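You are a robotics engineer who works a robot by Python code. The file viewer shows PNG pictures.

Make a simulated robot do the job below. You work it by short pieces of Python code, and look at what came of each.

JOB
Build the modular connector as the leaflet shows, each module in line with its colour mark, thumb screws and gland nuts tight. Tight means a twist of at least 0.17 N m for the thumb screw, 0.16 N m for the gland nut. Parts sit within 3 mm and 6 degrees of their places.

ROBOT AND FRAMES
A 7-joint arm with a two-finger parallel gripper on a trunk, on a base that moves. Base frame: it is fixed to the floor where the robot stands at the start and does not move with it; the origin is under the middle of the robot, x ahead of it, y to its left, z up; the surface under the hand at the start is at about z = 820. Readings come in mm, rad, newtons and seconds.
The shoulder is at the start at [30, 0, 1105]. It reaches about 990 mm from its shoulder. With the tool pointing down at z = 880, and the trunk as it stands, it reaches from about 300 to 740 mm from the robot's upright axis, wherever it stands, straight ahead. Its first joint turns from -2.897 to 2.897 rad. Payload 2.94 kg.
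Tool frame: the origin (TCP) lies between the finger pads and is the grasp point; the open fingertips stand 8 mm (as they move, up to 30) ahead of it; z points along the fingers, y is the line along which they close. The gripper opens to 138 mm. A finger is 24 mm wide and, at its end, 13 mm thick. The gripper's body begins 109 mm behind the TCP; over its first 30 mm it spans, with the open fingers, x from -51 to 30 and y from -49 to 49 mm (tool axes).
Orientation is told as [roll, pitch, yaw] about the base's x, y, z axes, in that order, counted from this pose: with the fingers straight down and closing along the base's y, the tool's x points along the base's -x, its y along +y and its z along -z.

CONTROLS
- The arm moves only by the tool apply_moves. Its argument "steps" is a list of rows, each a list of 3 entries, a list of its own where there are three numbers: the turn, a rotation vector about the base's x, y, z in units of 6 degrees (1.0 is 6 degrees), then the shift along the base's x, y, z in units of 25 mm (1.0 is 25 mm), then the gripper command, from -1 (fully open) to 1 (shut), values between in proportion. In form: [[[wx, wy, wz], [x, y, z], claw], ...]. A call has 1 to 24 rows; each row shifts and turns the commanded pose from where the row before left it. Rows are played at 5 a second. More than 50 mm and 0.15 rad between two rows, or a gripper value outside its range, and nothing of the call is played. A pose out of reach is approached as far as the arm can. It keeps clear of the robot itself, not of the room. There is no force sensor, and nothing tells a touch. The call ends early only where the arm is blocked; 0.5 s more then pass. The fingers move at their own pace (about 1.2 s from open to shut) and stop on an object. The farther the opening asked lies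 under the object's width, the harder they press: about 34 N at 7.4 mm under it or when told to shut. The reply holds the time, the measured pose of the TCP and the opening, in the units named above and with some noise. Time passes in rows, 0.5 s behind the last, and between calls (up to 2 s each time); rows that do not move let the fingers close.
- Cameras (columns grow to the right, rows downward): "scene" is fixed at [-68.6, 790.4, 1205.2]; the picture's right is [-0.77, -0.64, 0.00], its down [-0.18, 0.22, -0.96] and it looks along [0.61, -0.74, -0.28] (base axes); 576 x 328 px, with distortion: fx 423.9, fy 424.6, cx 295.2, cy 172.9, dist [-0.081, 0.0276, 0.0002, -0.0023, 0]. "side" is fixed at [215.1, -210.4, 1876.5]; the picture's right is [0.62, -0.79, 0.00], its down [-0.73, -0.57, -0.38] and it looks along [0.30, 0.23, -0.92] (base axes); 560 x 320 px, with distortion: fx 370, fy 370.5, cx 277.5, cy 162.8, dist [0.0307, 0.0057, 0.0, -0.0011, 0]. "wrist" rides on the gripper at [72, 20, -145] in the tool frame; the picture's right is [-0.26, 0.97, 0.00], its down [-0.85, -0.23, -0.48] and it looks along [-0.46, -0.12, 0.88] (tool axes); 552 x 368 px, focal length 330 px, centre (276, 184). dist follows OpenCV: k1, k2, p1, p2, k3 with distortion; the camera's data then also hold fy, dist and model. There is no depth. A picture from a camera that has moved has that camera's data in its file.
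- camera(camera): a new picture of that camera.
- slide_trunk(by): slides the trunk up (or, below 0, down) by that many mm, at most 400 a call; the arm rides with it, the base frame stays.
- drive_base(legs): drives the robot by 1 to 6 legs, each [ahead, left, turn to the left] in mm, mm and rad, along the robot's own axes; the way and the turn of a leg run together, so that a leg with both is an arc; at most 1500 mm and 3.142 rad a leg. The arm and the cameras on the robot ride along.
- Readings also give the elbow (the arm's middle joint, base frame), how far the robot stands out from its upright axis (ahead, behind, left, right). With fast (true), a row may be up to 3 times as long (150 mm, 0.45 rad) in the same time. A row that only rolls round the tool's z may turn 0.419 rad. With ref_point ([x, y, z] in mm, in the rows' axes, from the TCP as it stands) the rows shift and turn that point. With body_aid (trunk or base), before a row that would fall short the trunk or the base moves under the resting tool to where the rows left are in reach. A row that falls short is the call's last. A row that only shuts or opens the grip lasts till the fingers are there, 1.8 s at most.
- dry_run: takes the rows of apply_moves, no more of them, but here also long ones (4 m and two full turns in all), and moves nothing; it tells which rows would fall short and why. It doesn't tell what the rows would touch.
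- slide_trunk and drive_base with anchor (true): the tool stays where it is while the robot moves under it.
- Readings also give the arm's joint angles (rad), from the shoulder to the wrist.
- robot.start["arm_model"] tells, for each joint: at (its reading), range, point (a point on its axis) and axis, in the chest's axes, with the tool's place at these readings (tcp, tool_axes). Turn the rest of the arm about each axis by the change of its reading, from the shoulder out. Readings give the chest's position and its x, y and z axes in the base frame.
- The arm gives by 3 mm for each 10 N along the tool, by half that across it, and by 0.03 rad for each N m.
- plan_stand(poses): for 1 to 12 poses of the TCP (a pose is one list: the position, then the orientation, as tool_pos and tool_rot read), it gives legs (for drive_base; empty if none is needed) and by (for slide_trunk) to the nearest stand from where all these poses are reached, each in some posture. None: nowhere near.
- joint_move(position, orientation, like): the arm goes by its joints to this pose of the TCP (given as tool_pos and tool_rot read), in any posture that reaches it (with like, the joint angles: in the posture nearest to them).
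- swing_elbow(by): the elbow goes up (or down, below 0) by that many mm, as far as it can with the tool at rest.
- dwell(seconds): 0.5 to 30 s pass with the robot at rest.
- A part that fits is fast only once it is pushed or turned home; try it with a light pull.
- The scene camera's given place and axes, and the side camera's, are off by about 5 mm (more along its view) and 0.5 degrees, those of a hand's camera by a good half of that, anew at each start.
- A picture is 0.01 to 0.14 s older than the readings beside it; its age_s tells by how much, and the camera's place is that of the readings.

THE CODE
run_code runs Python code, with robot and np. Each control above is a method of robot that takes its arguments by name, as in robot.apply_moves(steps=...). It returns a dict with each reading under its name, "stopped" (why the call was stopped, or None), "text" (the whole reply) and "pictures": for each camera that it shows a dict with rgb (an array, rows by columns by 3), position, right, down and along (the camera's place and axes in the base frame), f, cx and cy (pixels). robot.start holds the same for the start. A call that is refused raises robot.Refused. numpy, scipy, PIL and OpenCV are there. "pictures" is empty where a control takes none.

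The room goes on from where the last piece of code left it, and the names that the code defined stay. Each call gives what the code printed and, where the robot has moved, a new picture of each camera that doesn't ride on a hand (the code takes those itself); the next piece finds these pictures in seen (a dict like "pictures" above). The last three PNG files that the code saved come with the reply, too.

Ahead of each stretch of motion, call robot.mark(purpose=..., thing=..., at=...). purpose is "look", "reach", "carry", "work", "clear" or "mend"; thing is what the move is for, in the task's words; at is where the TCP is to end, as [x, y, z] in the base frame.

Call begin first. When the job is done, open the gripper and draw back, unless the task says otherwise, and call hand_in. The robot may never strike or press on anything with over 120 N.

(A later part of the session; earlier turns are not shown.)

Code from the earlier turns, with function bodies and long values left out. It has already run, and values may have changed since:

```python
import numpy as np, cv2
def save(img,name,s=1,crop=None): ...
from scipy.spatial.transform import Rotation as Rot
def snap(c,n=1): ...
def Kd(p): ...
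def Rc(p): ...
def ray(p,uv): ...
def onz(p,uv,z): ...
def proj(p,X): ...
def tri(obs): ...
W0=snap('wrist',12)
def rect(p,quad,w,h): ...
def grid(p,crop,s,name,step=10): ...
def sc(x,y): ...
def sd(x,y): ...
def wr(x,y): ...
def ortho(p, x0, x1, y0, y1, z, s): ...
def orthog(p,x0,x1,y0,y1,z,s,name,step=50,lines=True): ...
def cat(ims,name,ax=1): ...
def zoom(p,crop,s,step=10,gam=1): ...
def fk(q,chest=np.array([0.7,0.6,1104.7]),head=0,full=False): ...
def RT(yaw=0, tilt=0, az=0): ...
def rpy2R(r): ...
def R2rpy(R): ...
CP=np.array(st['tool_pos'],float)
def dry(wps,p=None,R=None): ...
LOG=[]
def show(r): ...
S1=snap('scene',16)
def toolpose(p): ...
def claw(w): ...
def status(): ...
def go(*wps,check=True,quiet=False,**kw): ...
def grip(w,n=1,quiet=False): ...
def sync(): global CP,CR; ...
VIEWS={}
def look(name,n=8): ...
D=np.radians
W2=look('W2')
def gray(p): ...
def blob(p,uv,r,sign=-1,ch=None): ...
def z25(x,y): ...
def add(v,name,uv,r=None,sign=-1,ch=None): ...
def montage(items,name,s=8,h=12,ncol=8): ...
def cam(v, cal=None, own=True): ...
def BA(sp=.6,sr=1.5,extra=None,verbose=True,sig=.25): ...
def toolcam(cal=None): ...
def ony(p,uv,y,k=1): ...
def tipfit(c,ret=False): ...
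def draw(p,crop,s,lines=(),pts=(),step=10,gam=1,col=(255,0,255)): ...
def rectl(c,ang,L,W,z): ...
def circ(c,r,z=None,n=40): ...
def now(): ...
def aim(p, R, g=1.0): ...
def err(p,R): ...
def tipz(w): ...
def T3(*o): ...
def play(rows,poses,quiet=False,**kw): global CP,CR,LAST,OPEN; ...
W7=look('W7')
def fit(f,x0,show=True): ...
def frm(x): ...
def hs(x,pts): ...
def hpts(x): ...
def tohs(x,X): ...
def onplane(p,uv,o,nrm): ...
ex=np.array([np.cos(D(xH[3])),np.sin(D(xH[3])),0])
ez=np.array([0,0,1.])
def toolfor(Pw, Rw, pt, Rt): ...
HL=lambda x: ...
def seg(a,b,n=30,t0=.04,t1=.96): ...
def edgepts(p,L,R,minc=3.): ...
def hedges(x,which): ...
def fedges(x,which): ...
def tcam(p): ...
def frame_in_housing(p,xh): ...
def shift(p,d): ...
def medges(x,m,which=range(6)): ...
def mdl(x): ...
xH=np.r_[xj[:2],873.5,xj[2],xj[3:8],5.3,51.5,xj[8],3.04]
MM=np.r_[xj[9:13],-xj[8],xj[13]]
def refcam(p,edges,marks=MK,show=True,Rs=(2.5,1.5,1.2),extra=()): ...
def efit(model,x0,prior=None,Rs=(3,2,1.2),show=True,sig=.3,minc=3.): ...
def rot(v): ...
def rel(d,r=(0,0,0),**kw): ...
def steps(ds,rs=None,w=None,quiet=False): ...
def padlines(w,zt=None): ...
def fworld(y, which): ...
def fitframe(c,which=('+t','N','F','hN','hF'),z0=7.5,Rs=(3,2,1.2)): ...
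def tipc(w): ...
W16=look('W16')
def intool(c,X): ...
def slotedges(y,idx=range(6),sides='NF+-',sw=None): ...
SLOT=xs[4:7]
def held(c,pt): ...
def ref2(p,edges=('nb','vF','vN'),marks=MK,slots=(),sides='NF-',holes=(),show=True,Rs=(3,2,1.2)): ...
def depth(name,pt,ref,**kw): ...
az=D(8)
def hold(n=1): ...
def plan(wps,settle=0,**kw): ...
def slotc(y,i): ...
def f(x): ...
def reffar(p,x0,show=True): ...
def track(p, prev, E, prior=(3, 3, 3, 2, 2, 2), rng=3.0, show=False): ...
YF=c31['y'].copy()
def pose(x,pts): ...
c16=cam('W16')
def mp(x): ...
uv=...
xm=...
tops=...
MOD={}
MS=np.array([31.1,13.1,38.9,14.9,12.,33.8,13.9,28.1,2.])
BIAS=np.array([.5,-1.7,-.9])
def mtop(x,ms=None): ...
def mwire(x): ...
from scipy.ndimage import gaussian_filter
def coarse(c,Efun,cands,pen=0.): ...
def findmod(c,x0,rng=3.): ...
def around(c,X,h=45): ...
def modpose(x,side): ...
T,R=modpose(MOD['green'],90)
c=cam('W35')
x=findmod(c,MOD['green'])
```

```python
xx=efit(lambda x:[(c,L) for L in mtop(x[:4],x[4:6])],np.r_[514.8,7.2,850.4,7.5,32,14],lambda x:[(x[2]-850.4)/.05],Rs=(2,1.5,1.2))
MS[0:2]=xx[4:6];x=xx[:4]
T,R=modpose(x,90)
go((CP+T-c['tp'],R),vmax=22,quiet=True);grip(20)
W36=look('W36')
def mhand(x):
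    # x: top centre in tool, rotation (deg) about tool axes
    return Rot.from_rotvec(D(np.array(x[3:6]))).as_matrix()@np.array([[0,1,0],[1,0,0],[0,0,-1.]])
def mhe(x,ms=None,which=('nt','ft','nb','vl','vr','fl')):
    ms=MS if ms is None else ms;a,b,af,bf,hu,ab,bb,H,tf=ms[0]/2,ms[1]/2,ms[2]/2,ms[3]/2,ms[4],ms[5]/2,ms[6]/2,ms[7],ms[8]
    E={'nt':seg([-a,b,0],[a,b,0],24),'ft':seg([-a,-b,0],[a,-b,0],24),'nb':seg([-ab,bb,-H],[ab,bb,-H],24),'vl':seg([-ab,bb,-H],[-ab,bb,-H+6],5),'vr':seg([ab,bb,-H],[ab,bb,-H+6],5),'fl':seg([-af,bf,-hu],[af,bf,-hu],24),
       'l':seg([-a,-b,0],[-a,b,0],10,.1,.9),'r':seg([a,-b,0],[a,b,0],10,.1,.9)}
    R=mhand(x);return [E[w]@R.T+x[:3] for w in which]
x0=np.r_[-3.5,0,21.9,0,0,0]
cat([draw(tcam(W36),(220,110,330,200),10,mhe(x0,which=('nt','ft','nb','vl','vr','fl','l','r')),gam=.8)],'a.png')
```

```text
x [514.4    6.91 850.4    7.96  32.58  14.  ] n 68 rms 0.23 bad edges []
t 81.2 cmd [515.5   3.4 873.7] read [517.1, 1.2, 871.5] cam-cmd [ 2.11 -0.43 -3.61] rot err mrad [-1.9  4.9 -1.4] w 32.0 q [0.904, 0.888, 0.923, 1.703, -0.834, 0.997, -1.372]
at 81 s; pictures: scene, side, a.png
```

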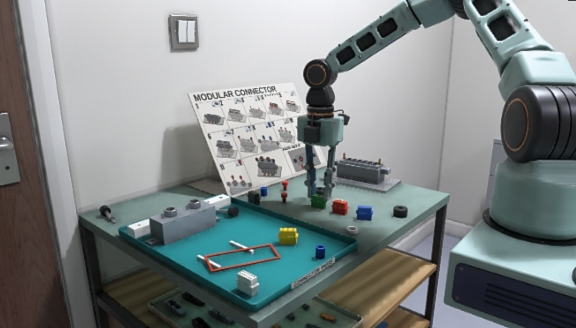

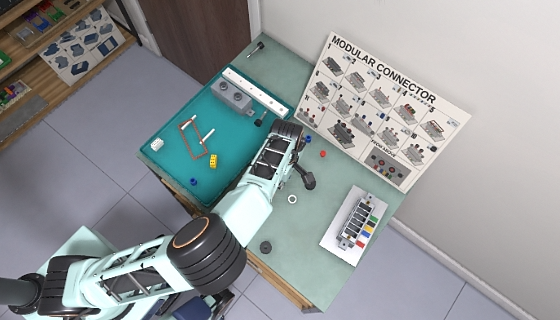

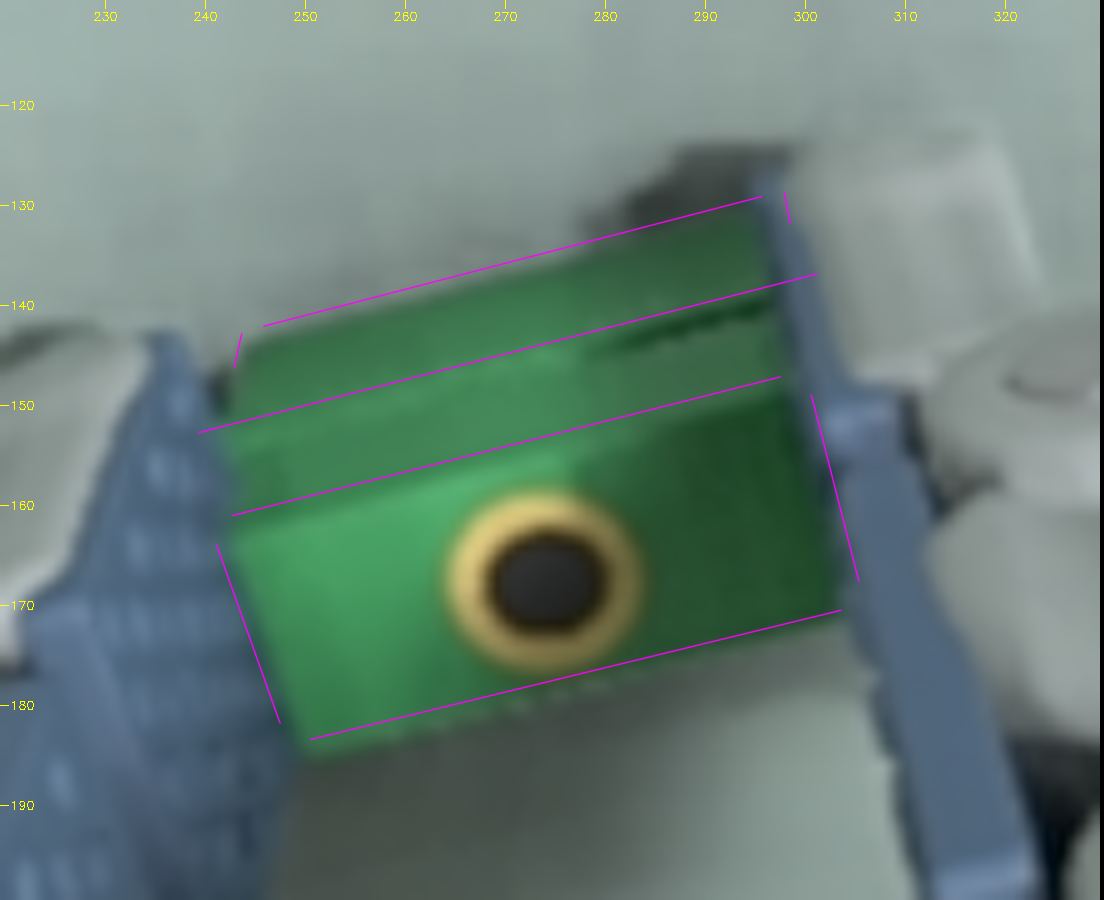

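```python
def fithand(ps,x0,which=('nt','ft','nb','l'),zs=.7,show=True):
    x=coarse(tcam(ps[0]),lambda x:mhe(x,which=which),[np.array(x0)+[a,0,0,0,0,0] for a in np.arange(-3,3.01,.25)])
    return efit(lambda x:[(tcam(p),L) for p in ps for L in mhe(x,which=which)],x,lambda x:(x-np.array(x0))/[9,.1,zs,.3,.5,.3],Rs=(1.5,1.2),show=show)
xh=fithand([W36],[-4,0,21.2,0,0,0])
def slotpos(i): return hs(xH,[[(2.5-i)*SLOT[0]+YF[0],YF[1]+(2.5-i)*SLOT[0]*D(YF[3]),YF[2]]])[0]
Rm=RT(D(xH[3]+YF[3]))
def modtarget(i,xh,h):
    Rw=Rm@mhand(np.zeros(6));bot=xh[:3]+mhand(xh)@[0,0,-MS[7]]
    return toolfor(slotpos(i)+[0,0,h],Rw,bot,mhand(xh))
T,R=modtarget(0,xh,9)
robot.mark(purpose='carry',thing='green module',at=(T-[0,0,23]).round(1).tolist())
go((CP+[0,-3,65],),(T+[-5,35,38],R),(T-BIAS,R),blend=45,settle=1)
W37=look('W37');c=cam('W37')
cat([draw(c,(100,0,450,240),4.4,slotedges(YF)+medges(xH,MM)+[L@c['tR'].T+c['tp'] for L in mhe(xh)],gam=.8,step=20)],'a.png')
```

```text
x [-4.6   0.08 22.39  0.15  0.69 -0.36] n 81 rms 0.46 bad edges [(3, -0.96)]
t 85.2 cmd [ 581.3 -229.   941.6] read [583.2, -232.5, 939.0] cam-cmd [ 0.61 -2.77 -1.91] rot err mrad [-1.7 -1.   0.7] w 32.0 q [0.801, 1.07, 0.574, 0.812, -0.501, 1.356, -0.482]
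at 85 s; pictures: scene, side, a.png
```

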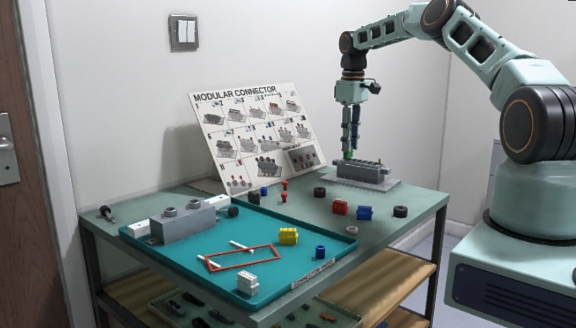

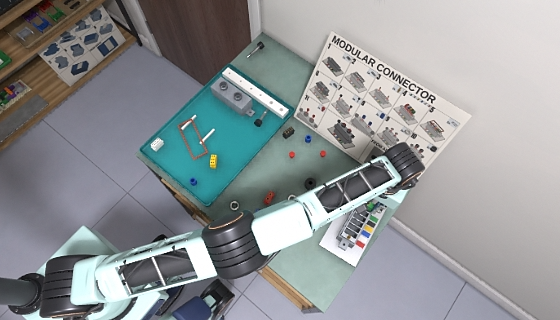

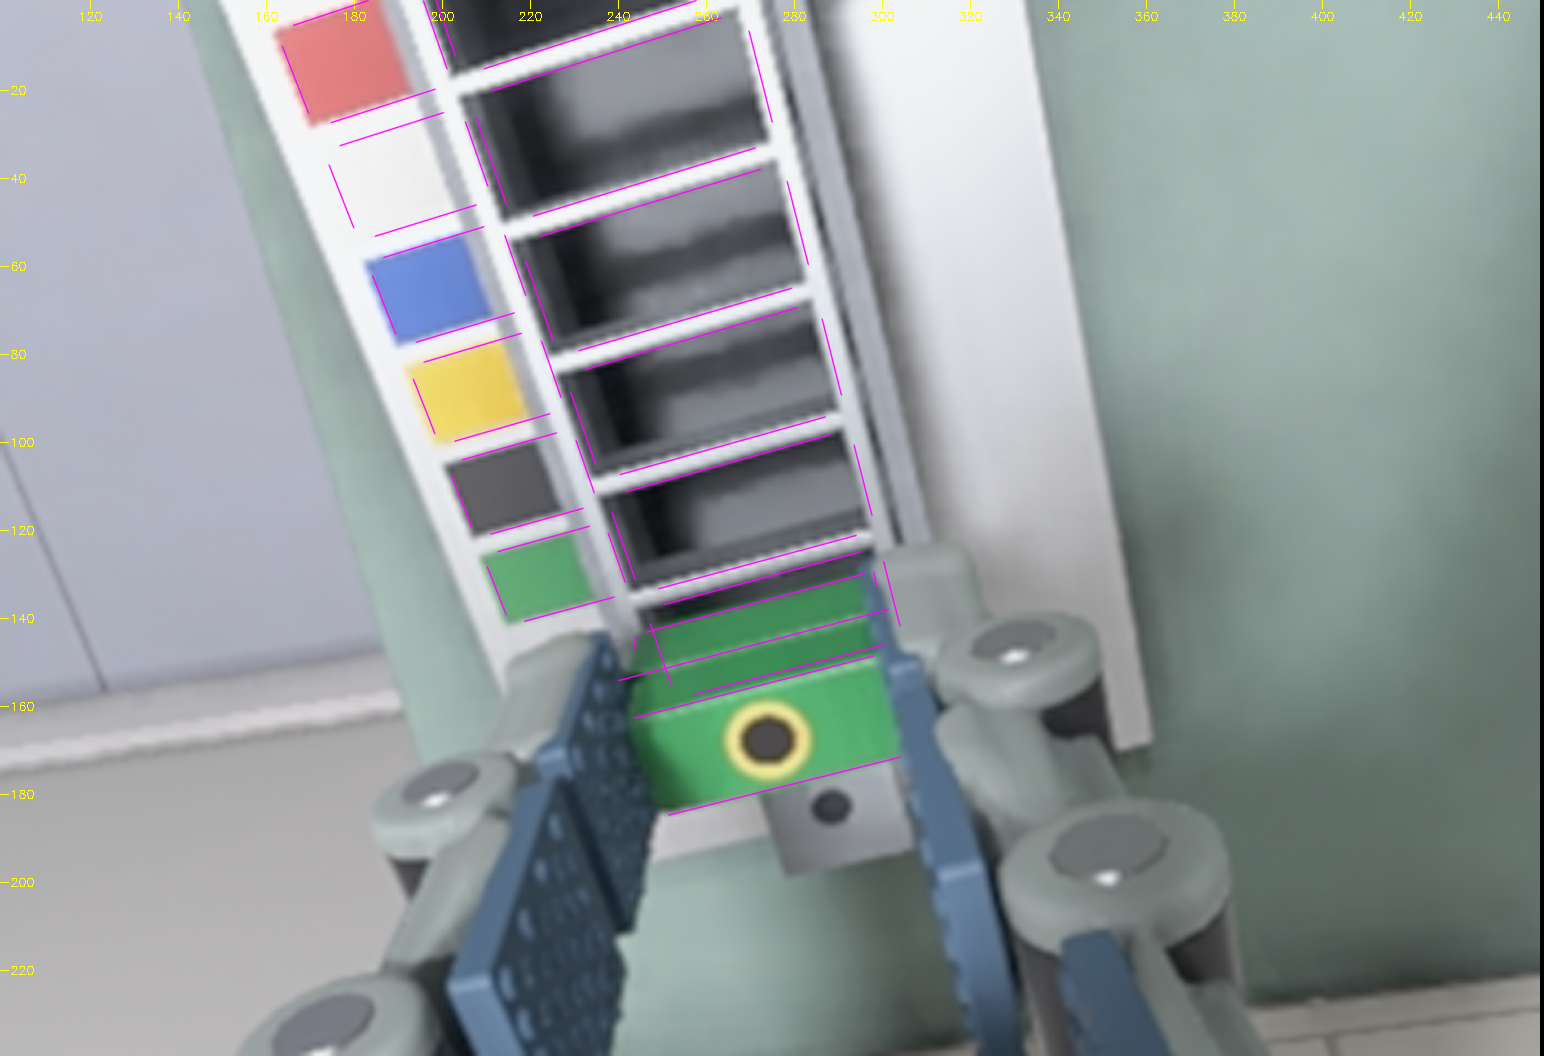

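```python
MS[0]=32.2
xh=fithand([W37],[-4.5,0,21.5,0,0,0],which=('nt','ft','nb'),zs=.01)
def moderr(c,i,xh,show=True):
    R=c['tR']@mhand(xh);b=held(c,xh[:3]+mhand(xh)@[0,0,-MS[7]]);e=Rm.T@(b-slotpos(i))*[-1,1,-1]
    r=np.degrees(Rot.from_matrix(R@(Rm@mhand(np.zeros(6))).T).as_rotvec())
    if show: print('bottom - slot',e.round(2),'rot',r.round(2),'true-cmd',(c['tp']-CP).round(2),'rms',round(c.get('rms',0),2))
    return b-slotpos(i),r
def slotref(i):
    E=slotedges(YF,range(i+1,min(i+5,6)),'NF+-')+slotedges(YF,[i],'N')
    if i>=2: E+=hedges(xH,['eN'])+[L for L in fworld(YF,['N'])]+[hs(xH,seg([-xH[8]/2-11,-11,0],[-xH[8]/2-11,11,0],10))][:0]
    E+=[L for k in range(i,6) if k!=4 for L in (medges(xH,MM,[k])[2],medges(xH,MM,[k])[0][:4],medges(xH,MM,[k])[1][:4])]
    return E
c=track(W37,None,slotref(0),show=True);e,r=moderr(c,0,xh)
cat([draw(c,(190,80,330,200),9,slotref(0)+[L@c['tR'].T+c['tp'] for L in mhe(xh)],gam=.8,step=20)],'a.png')
```

```text
x [-4.1   0.   21.5   0.03  0.71 -0.05] n 69 rms 0.17 bad edges []
shift [ 0.53  0.99 -0.21 -2.75  2.44 -2.22] rms 0.31
bottom - slot [ 0.01 -0.39  8.65] rot [-0.13  0.12 -0.39] true-cmd [ 1.14 -1.79 -2.13] rms 0.31
at 85 s; pictures: a.png
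```

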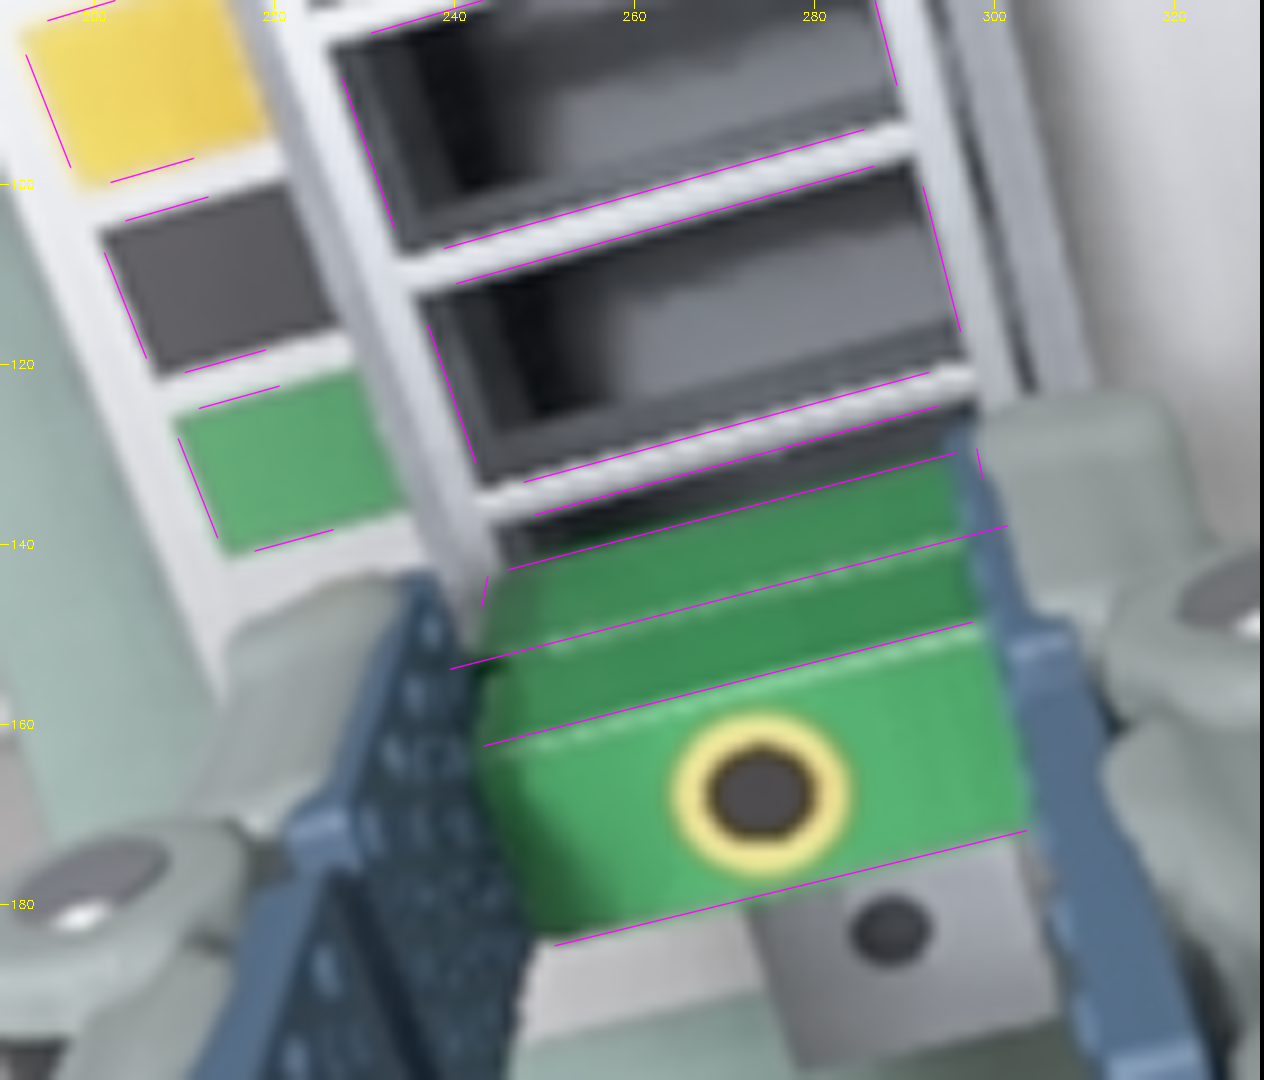

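```python
def modlook(name,i,xh,n=5,pic=True):
    p=look(name,n);c=track(p,None,slotref(i),rng=2.5);e,r=moderr(c,i,xh)
    if pic: cat([zoom(p,(225,105,325,190),7,gam=.8),draw(c,(225,105,325,190),7,slotref(i)+[L@c['tR'].T+c['tp'] for L in mhe(xh)],gam=.8)],'a.png')
    return c,e,r
rel(-e+[0,0,-2],(0,0,-r[2]*.7),vmax=5,quiet=True)
c,e,r=modlook('W38',0,xh)
```

```text
bottom - slot [ 0.88 -0.03  3.27] rot [ 0.03 -0.15 -0.4 ] true-cmd [ 1.78 -1.87  3.13] rms 0.34
at 86 s; pictures: scene, side, a.png
```

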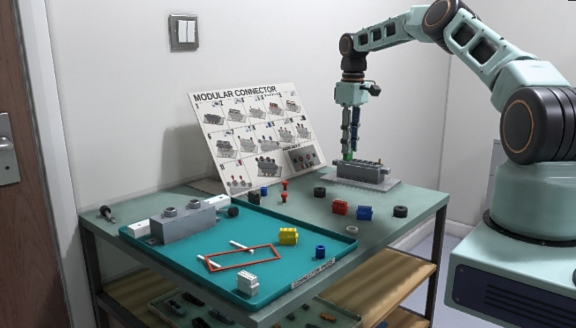

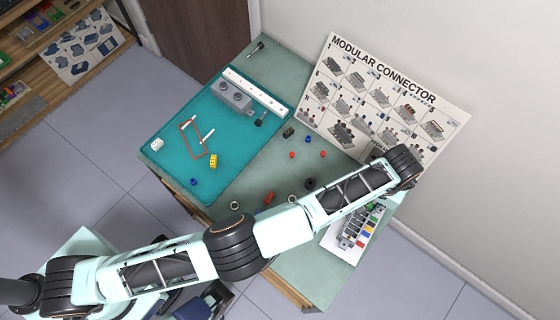

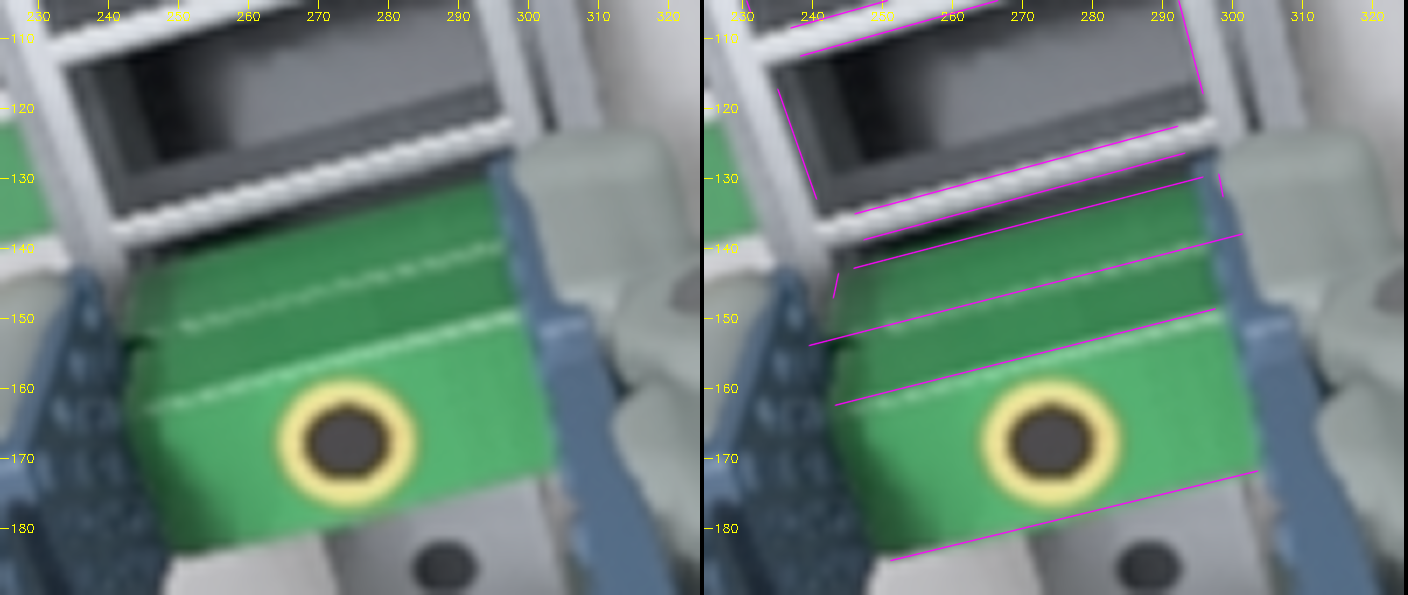

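```python
c7=cam('W7');c2=cam('W2');xg=np.array([514.4,7.6,850.3,8.])
cat([draw(c7,(292,235,342,280),14,mwire(xg),gam=.8),draw(c2,(24,312,84,357),14,mwire(xg),gam=.8)],'a.png')
cat([zoom(W7,(292,235,342,280),14,gam=.8),zoom(W2,(24,312,84,357),14,gam=.8)],'b.png')
S4=snap('scene',16);cat([zoom(S4,(328,138,375,172),22),zoom(S1,(305,190,352,220),14)],'c.png')
```

```text
at 86 s; pictures: a.png, b.png, c.png
```

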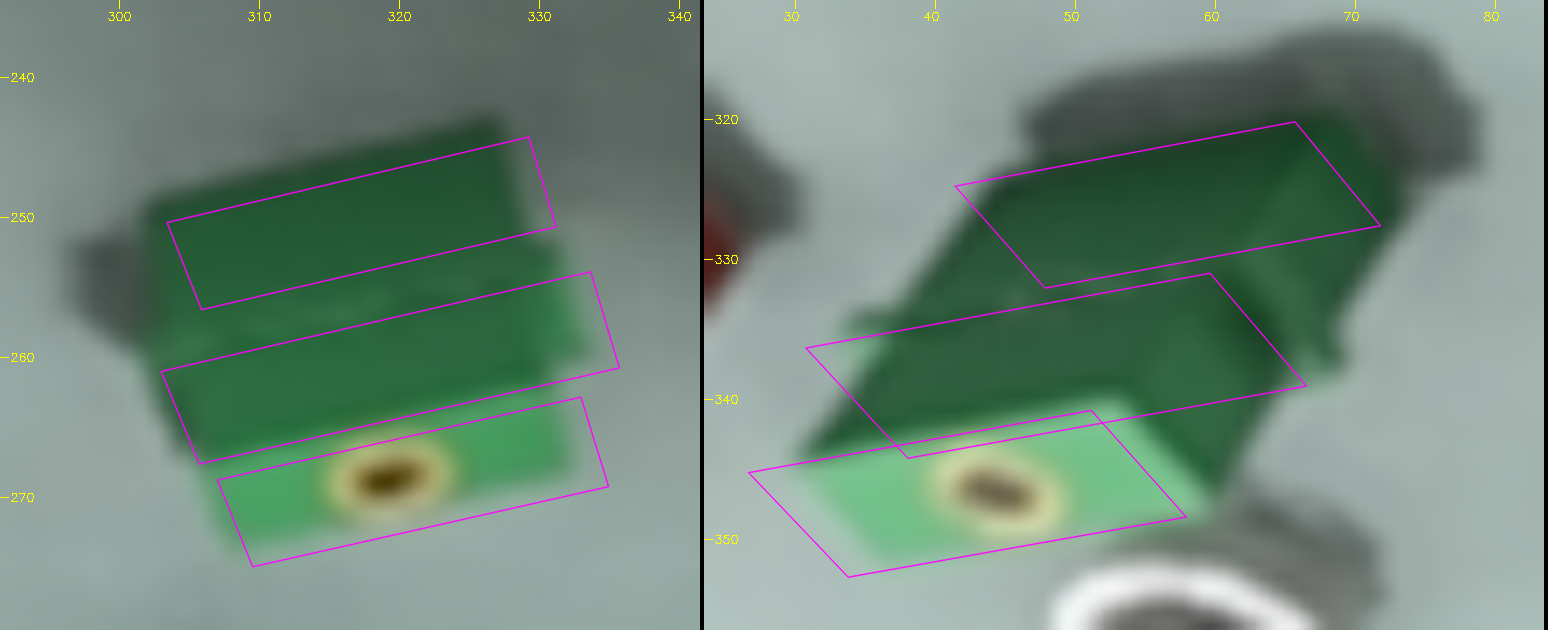

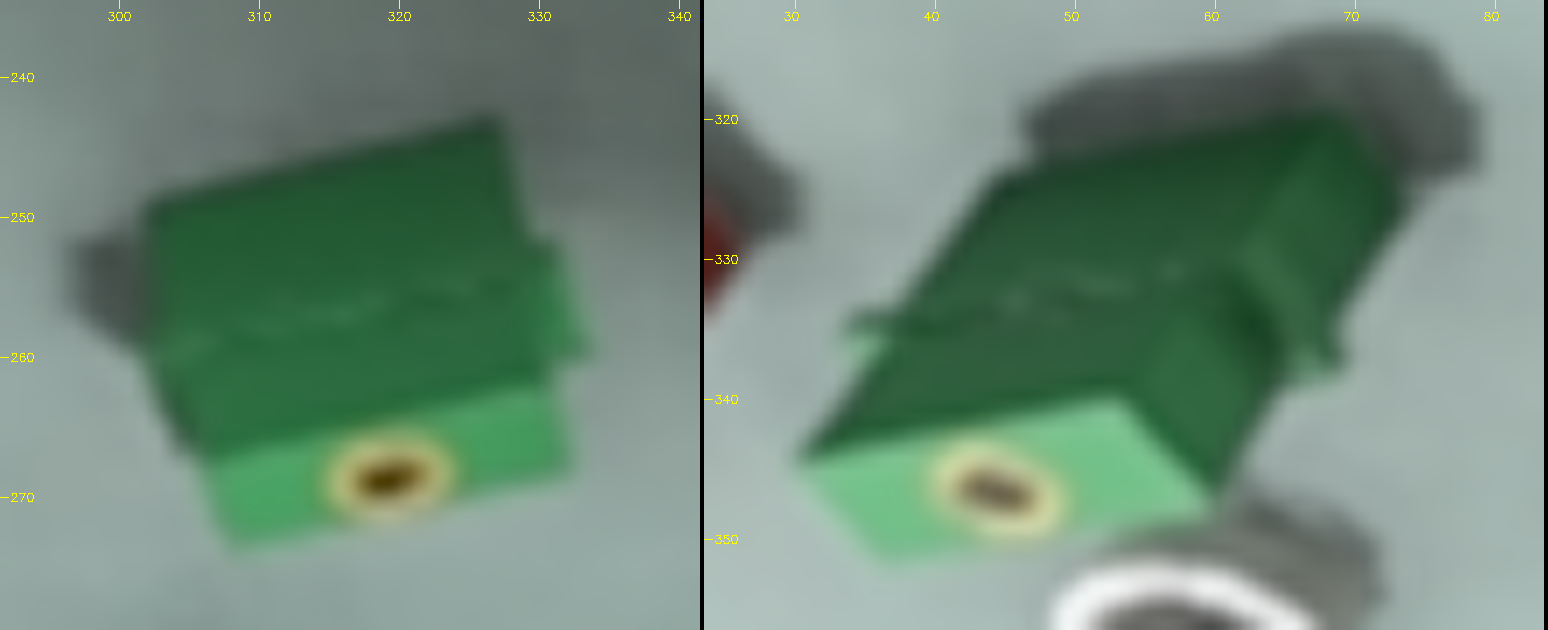

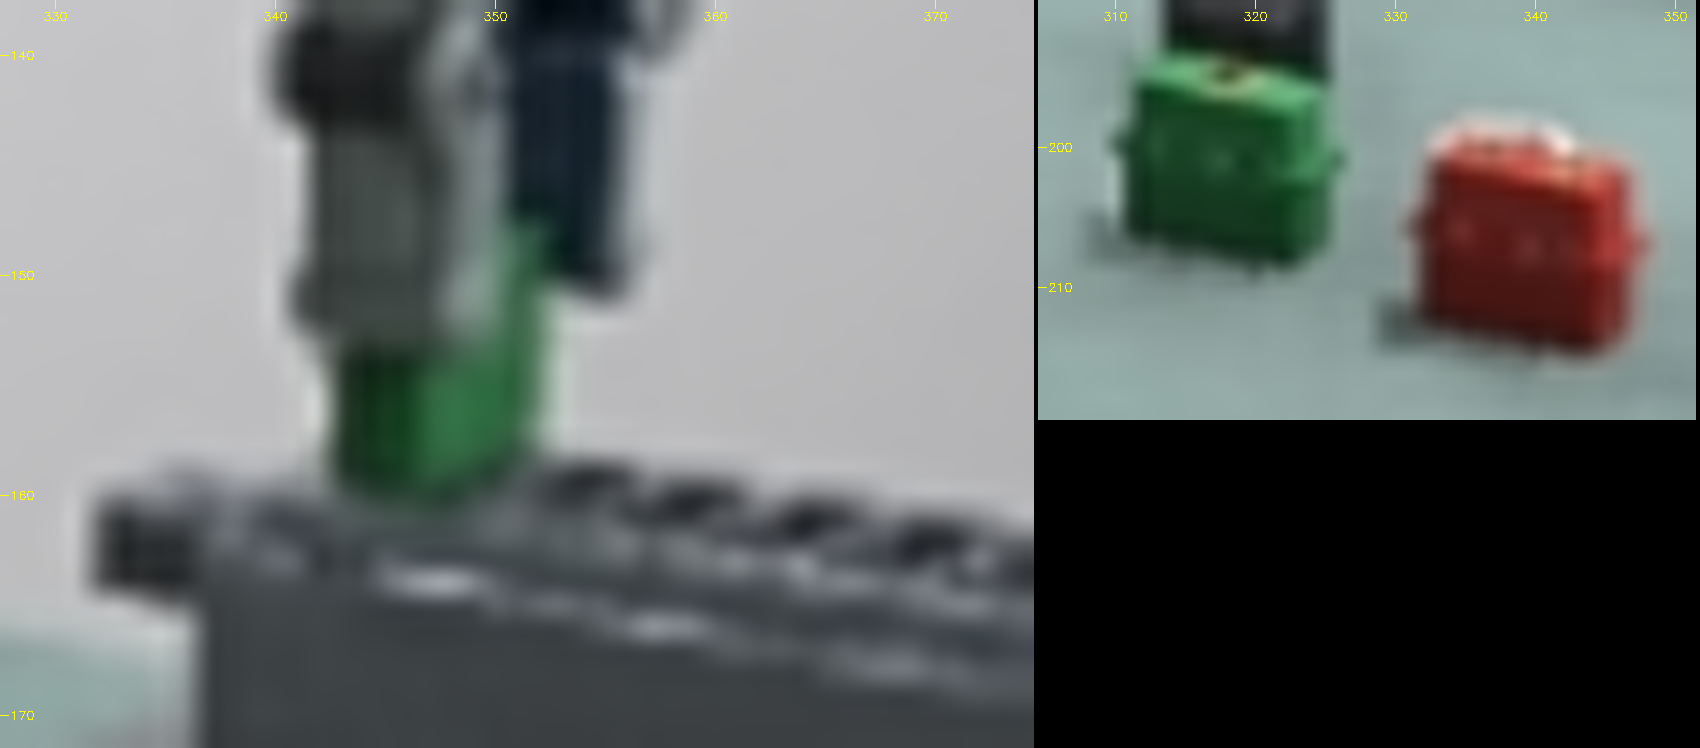

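```python
print([(l[0],l[1].round(1),l[4]) for l in LOG[-5:]])
steps([3.2*ez-.4*ex,-.6*ex,-.5*ex],quiet=True)
c,e,r=modlook('W39',0,xh)
```

```text
[(79.4, array([513.8,   6.6, 905. ]), [515.9, 4.4, 902.7]), (80.4, array([515.5,   3.4, 873.7]), [517.2, 1.3, 871.5]), (81.2, array([515.5,   3.4, 873.7]), [517.1, 1.2, 871.5]), (85.2, array([ 581.3, -229. ,  941.6]), [583.2, -232.5, 939.0]), (86.3, array([ 581.2, -228.6,  931. ]), [582.9, -231.0, 933.1])]
bottom - slot [-0.26  0.27  2.16] rot [ 0.    0.1  -0.36] true-cmd [ 2.33 -1.51 -1.17] rms 0.36
at 87 s; pictures: scene, side, a.png
```

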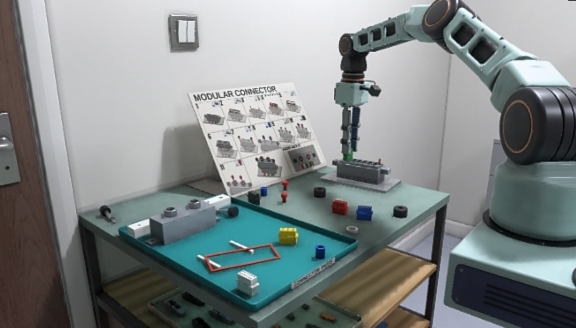

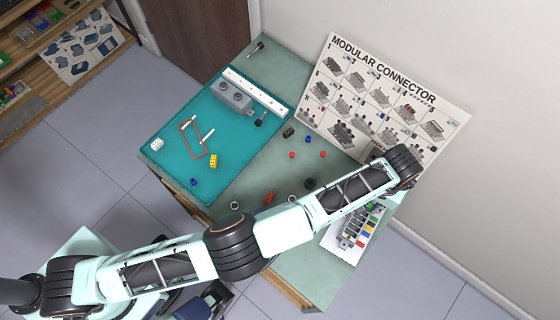

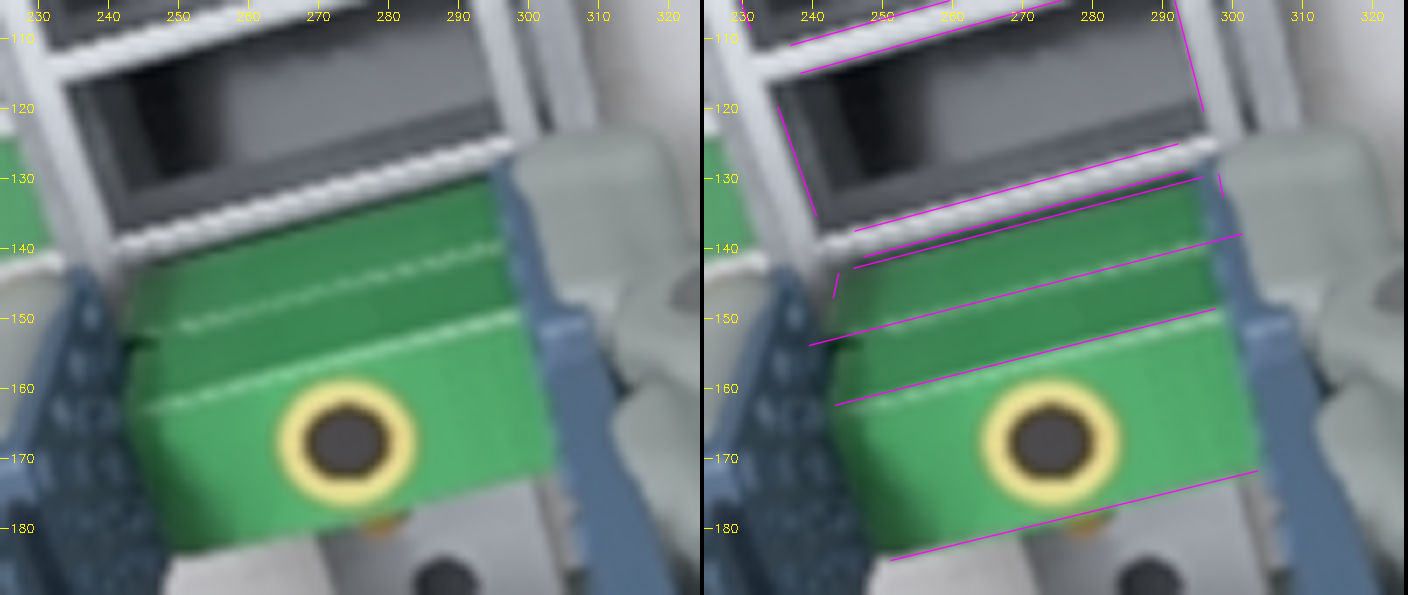

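```python
steps([[0,-.15,-2],[0,0,-2]],quiet=True)
c,e,r=modlook('W40',0,xh)
```

```text
bottom - slot [-0.81  0.53 -1.83] rot [ 0.23  0.02 -0.39] true-cmd [ 1.68 -1.35 -1.17] rms 0.38
at 88 s; pictures: scene, side, a.png
```

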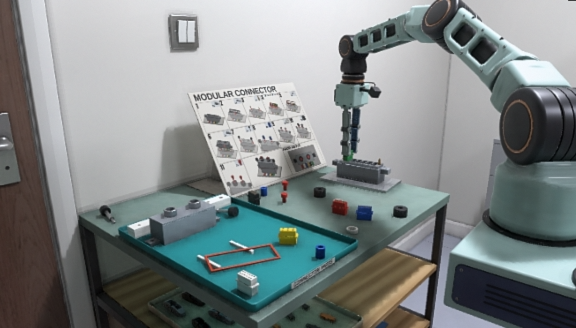

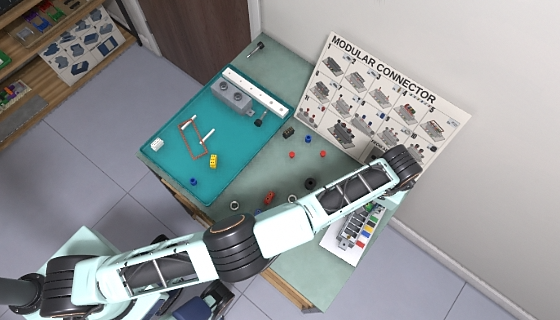

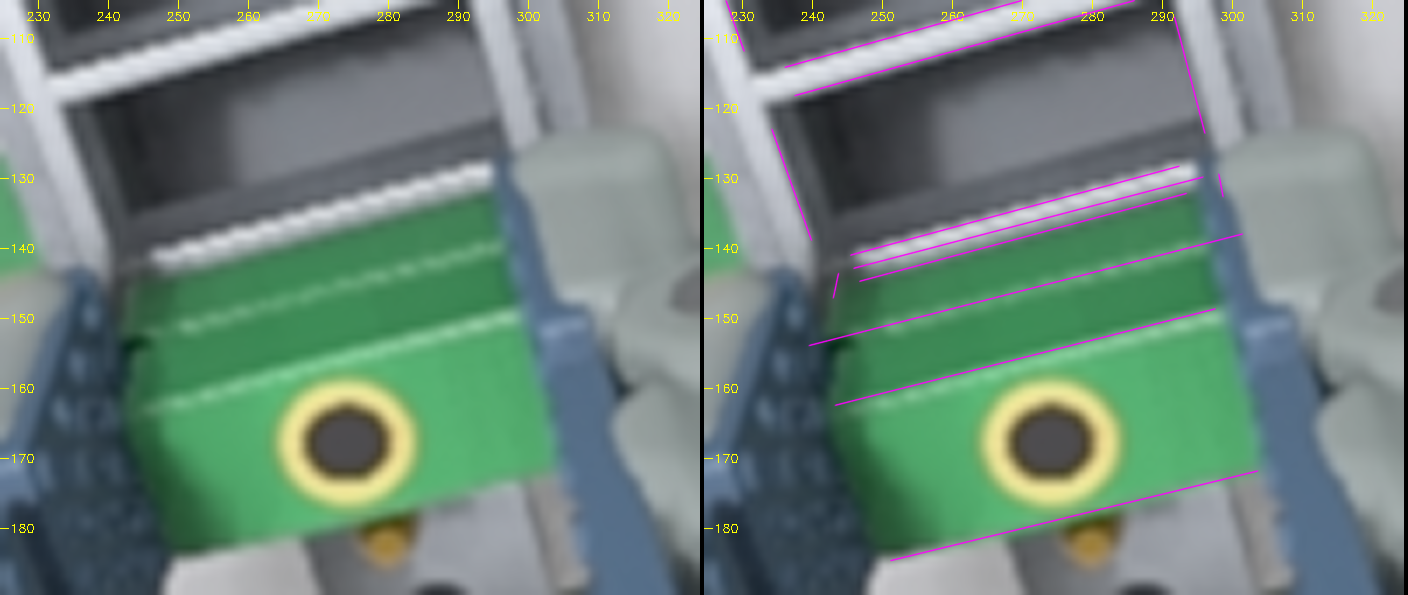

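```python
robot.mark(purpose='work',thing='green module',at=(CP-[0,0,12]).round(1).tolist())
steps([[.1,-.1,-3],[0,0,-4],[0,0,-3]],quiet=True)
c,e,r=modlook('W41',0,xh,pic=False)
steps([[0,0,-3],[0,0,-2.5]],quiet=True)
c,e,r=modlook('W42',0,xh)
```

```text
bottom - slot [ -0.37  -0.42 -12.38] rot [ 0.1  -0.24 -0.13] true-cmd [ 1.89 -2.06 -1.74] rms 0.4
bottom - slot [ -0.67   0.09 -12.83] rot [ 0.07 -0.45 -0.17] true-cmd [ 1.36 -1.55  3.3 ] rms 0.35
at 90 s; pictures: scene, side, a.png
```

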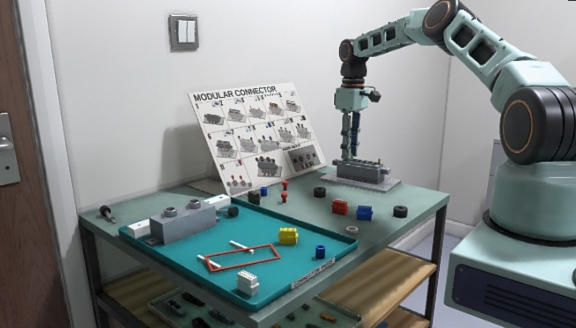

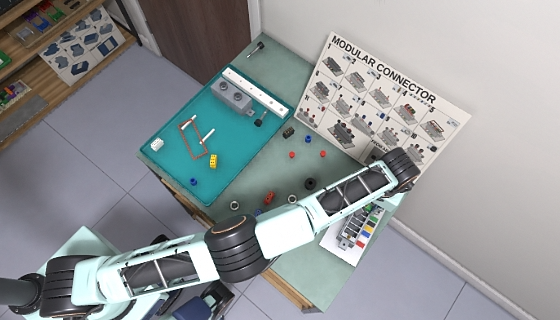

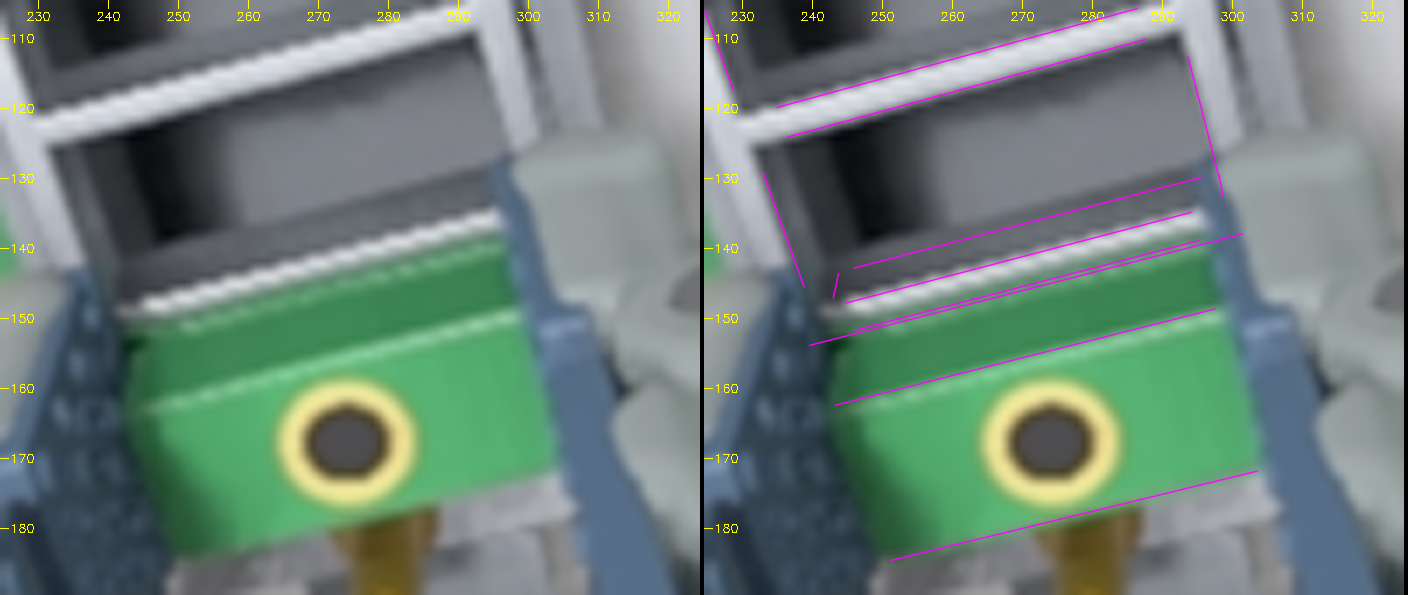

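```python
steps([[0,0,-2.5],[0,0,-2.5]],quiet=True)
c,e,r=modlook('W43',0,xh,pic=False)
z0=c['tp'][2]+1.7
steps([[0,0,(z0+2.0-CP[2])/2]]*2,quiet=True)
c,e,r=modlook('W44',0,xh,pic=False)
cat([zoom(VIEWS[k],(225,105,325,190),5,gam=.8) for k in ('W42','W43','W44')],'a.png')
```

```text
bottom - slot [ -0.62   0.1  -12.88] rot [ 0.08 -0.58 -0.16] true-cmd [ 1.29 -1.55  8.24] rms 0.35
bottom - slot [-0.72 -0.14 -9.52] rot [ 0.08  0.07 -0.33] true-cmd [ 1.79 -1.79 -0.29] rms 0.4
at 91 s; pictures: scene, side, a.png
```

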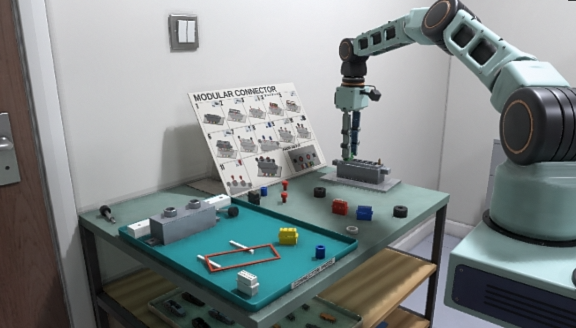

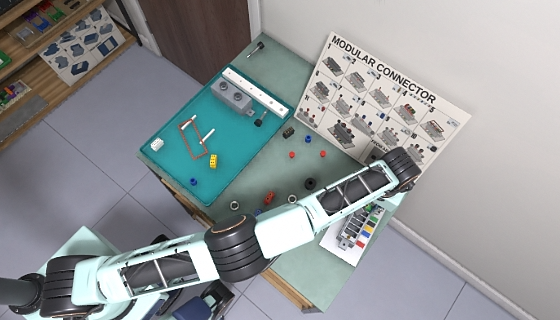

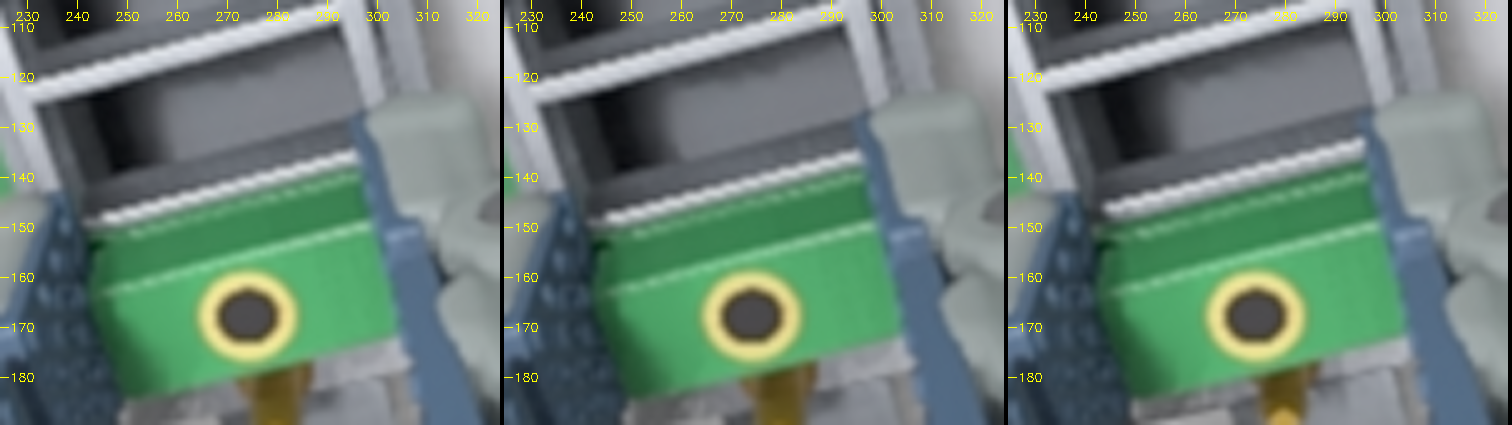

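```python
steps([[0,0,-4],[0,0,-5],[0,0,-5],[0,0,-4.5]],quiet=True)
c,e,r=modlook('W45',0,xh,pic=False)
z0=c['tp'][2]+1.2
steps([[0,0,(z0+1.5-CP[2])/3]]*3,quiet=True)
c,e,r=modlook('W46',0,xh,pic=False)
cat([zoom(VIEWS[k],(225,105,325,190),5,gam=.8) for k in ('W43','W45','W46')],'a.png')
```

```text
bottom - slot [ -0.55  -0.69 -12.99] rot [ 0.02 -0.41 -0.35] true-cmd [ 1.59 -2.27 14.7 ] rms 0.36
bottom - slot [-0.62  0.02 -9.94] rot [ 0.12 -0.07 -0.38] true-cmd [ 1.75 -1.64  0.38] rms 0.4
at 93 s; pictures: scene, side, a.png
```

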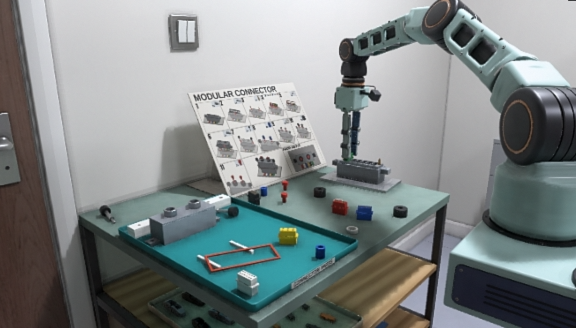

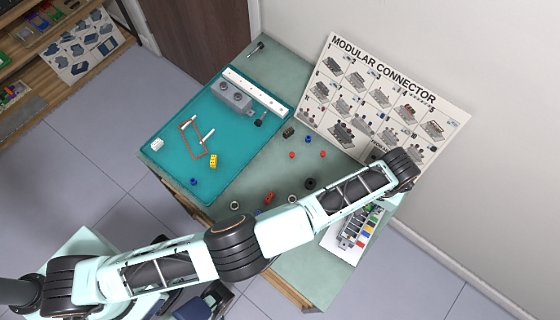

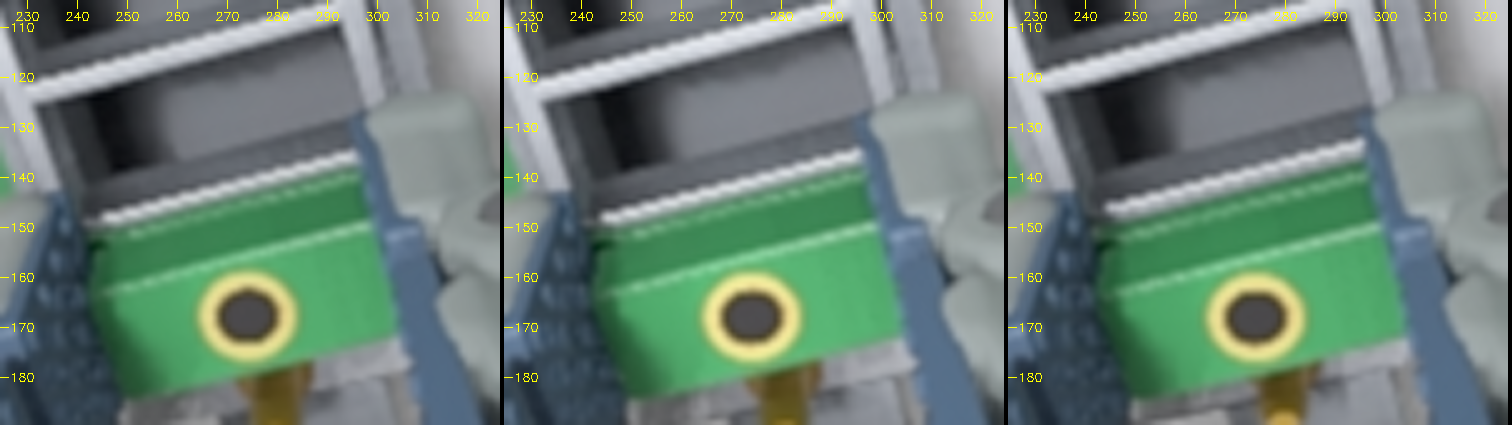

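```python
def release(w,up=0):
    steps([[0,0,up]],w=w,quiet=True)
def zest(p): return np.mean([p['read'][0][2],p['tp'][2],p['cmd'][0][2]-1.3])
def camavg(p):
    # camera moved to the mean of the three position estimates (free air only)
    m=(np.array(p['read'][0])+p['tp']+p['cmd'][0]+BIAS)/3;return shift(cam(p),np.r_[m-p['tp'],0,0,0])
BIAS=np.array([1.1,-1.8,-1.2])
for k in MOD: MOD[k][2]=849.3 if k in('green','red','blue','black') else 852.6
def modapproach(k,side,via,first):
    global xk
    T,R=modpose(MOD[k],side)
    robot.mark(purpose='reach',thing=k+' module',at=T.round(1).tolist())
    go(*first,*[(v,) for v in via],(T-BIAS+[0,0,62],R,50),(T-BIAS+[0,0,32],R),blend=45,settle=1)
    p=look('A'+k);c=camavg(p);xk=findmod(c,MOD[k])
    cat([draw(c,around(c,xk[:3],55),6,mwire(xk),gam=.6 if k=='black' else 1)],'a.png');return c
steps([[0,0,-5.5]],quiet=True)
robot.mark(purpose='clear',thing='green module',at=(CP+[0,0,45]).round(1).tolist())
release(46,1.5)
c=modapproach('black',90,[],[(CP+[0,3,50],)])
```

```text
t 97.0 cmd [655.   88.8 904.4] read [658.6, 84.0, 903.9] cam-cmd [ 3.12 -2.24 -2.05] rot err mrad [-1.4  1.6 -0.6] w 50.1 q [0.456, 1.068, 0.799, 1.073, -0.723, 1.26, -1.079]
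x [655.01  91.11 849.42 -13.13] n 57 rms 0.48 bad edges [(2, -0.39)]
at 97 s; pictures: scene, side, a.png
```

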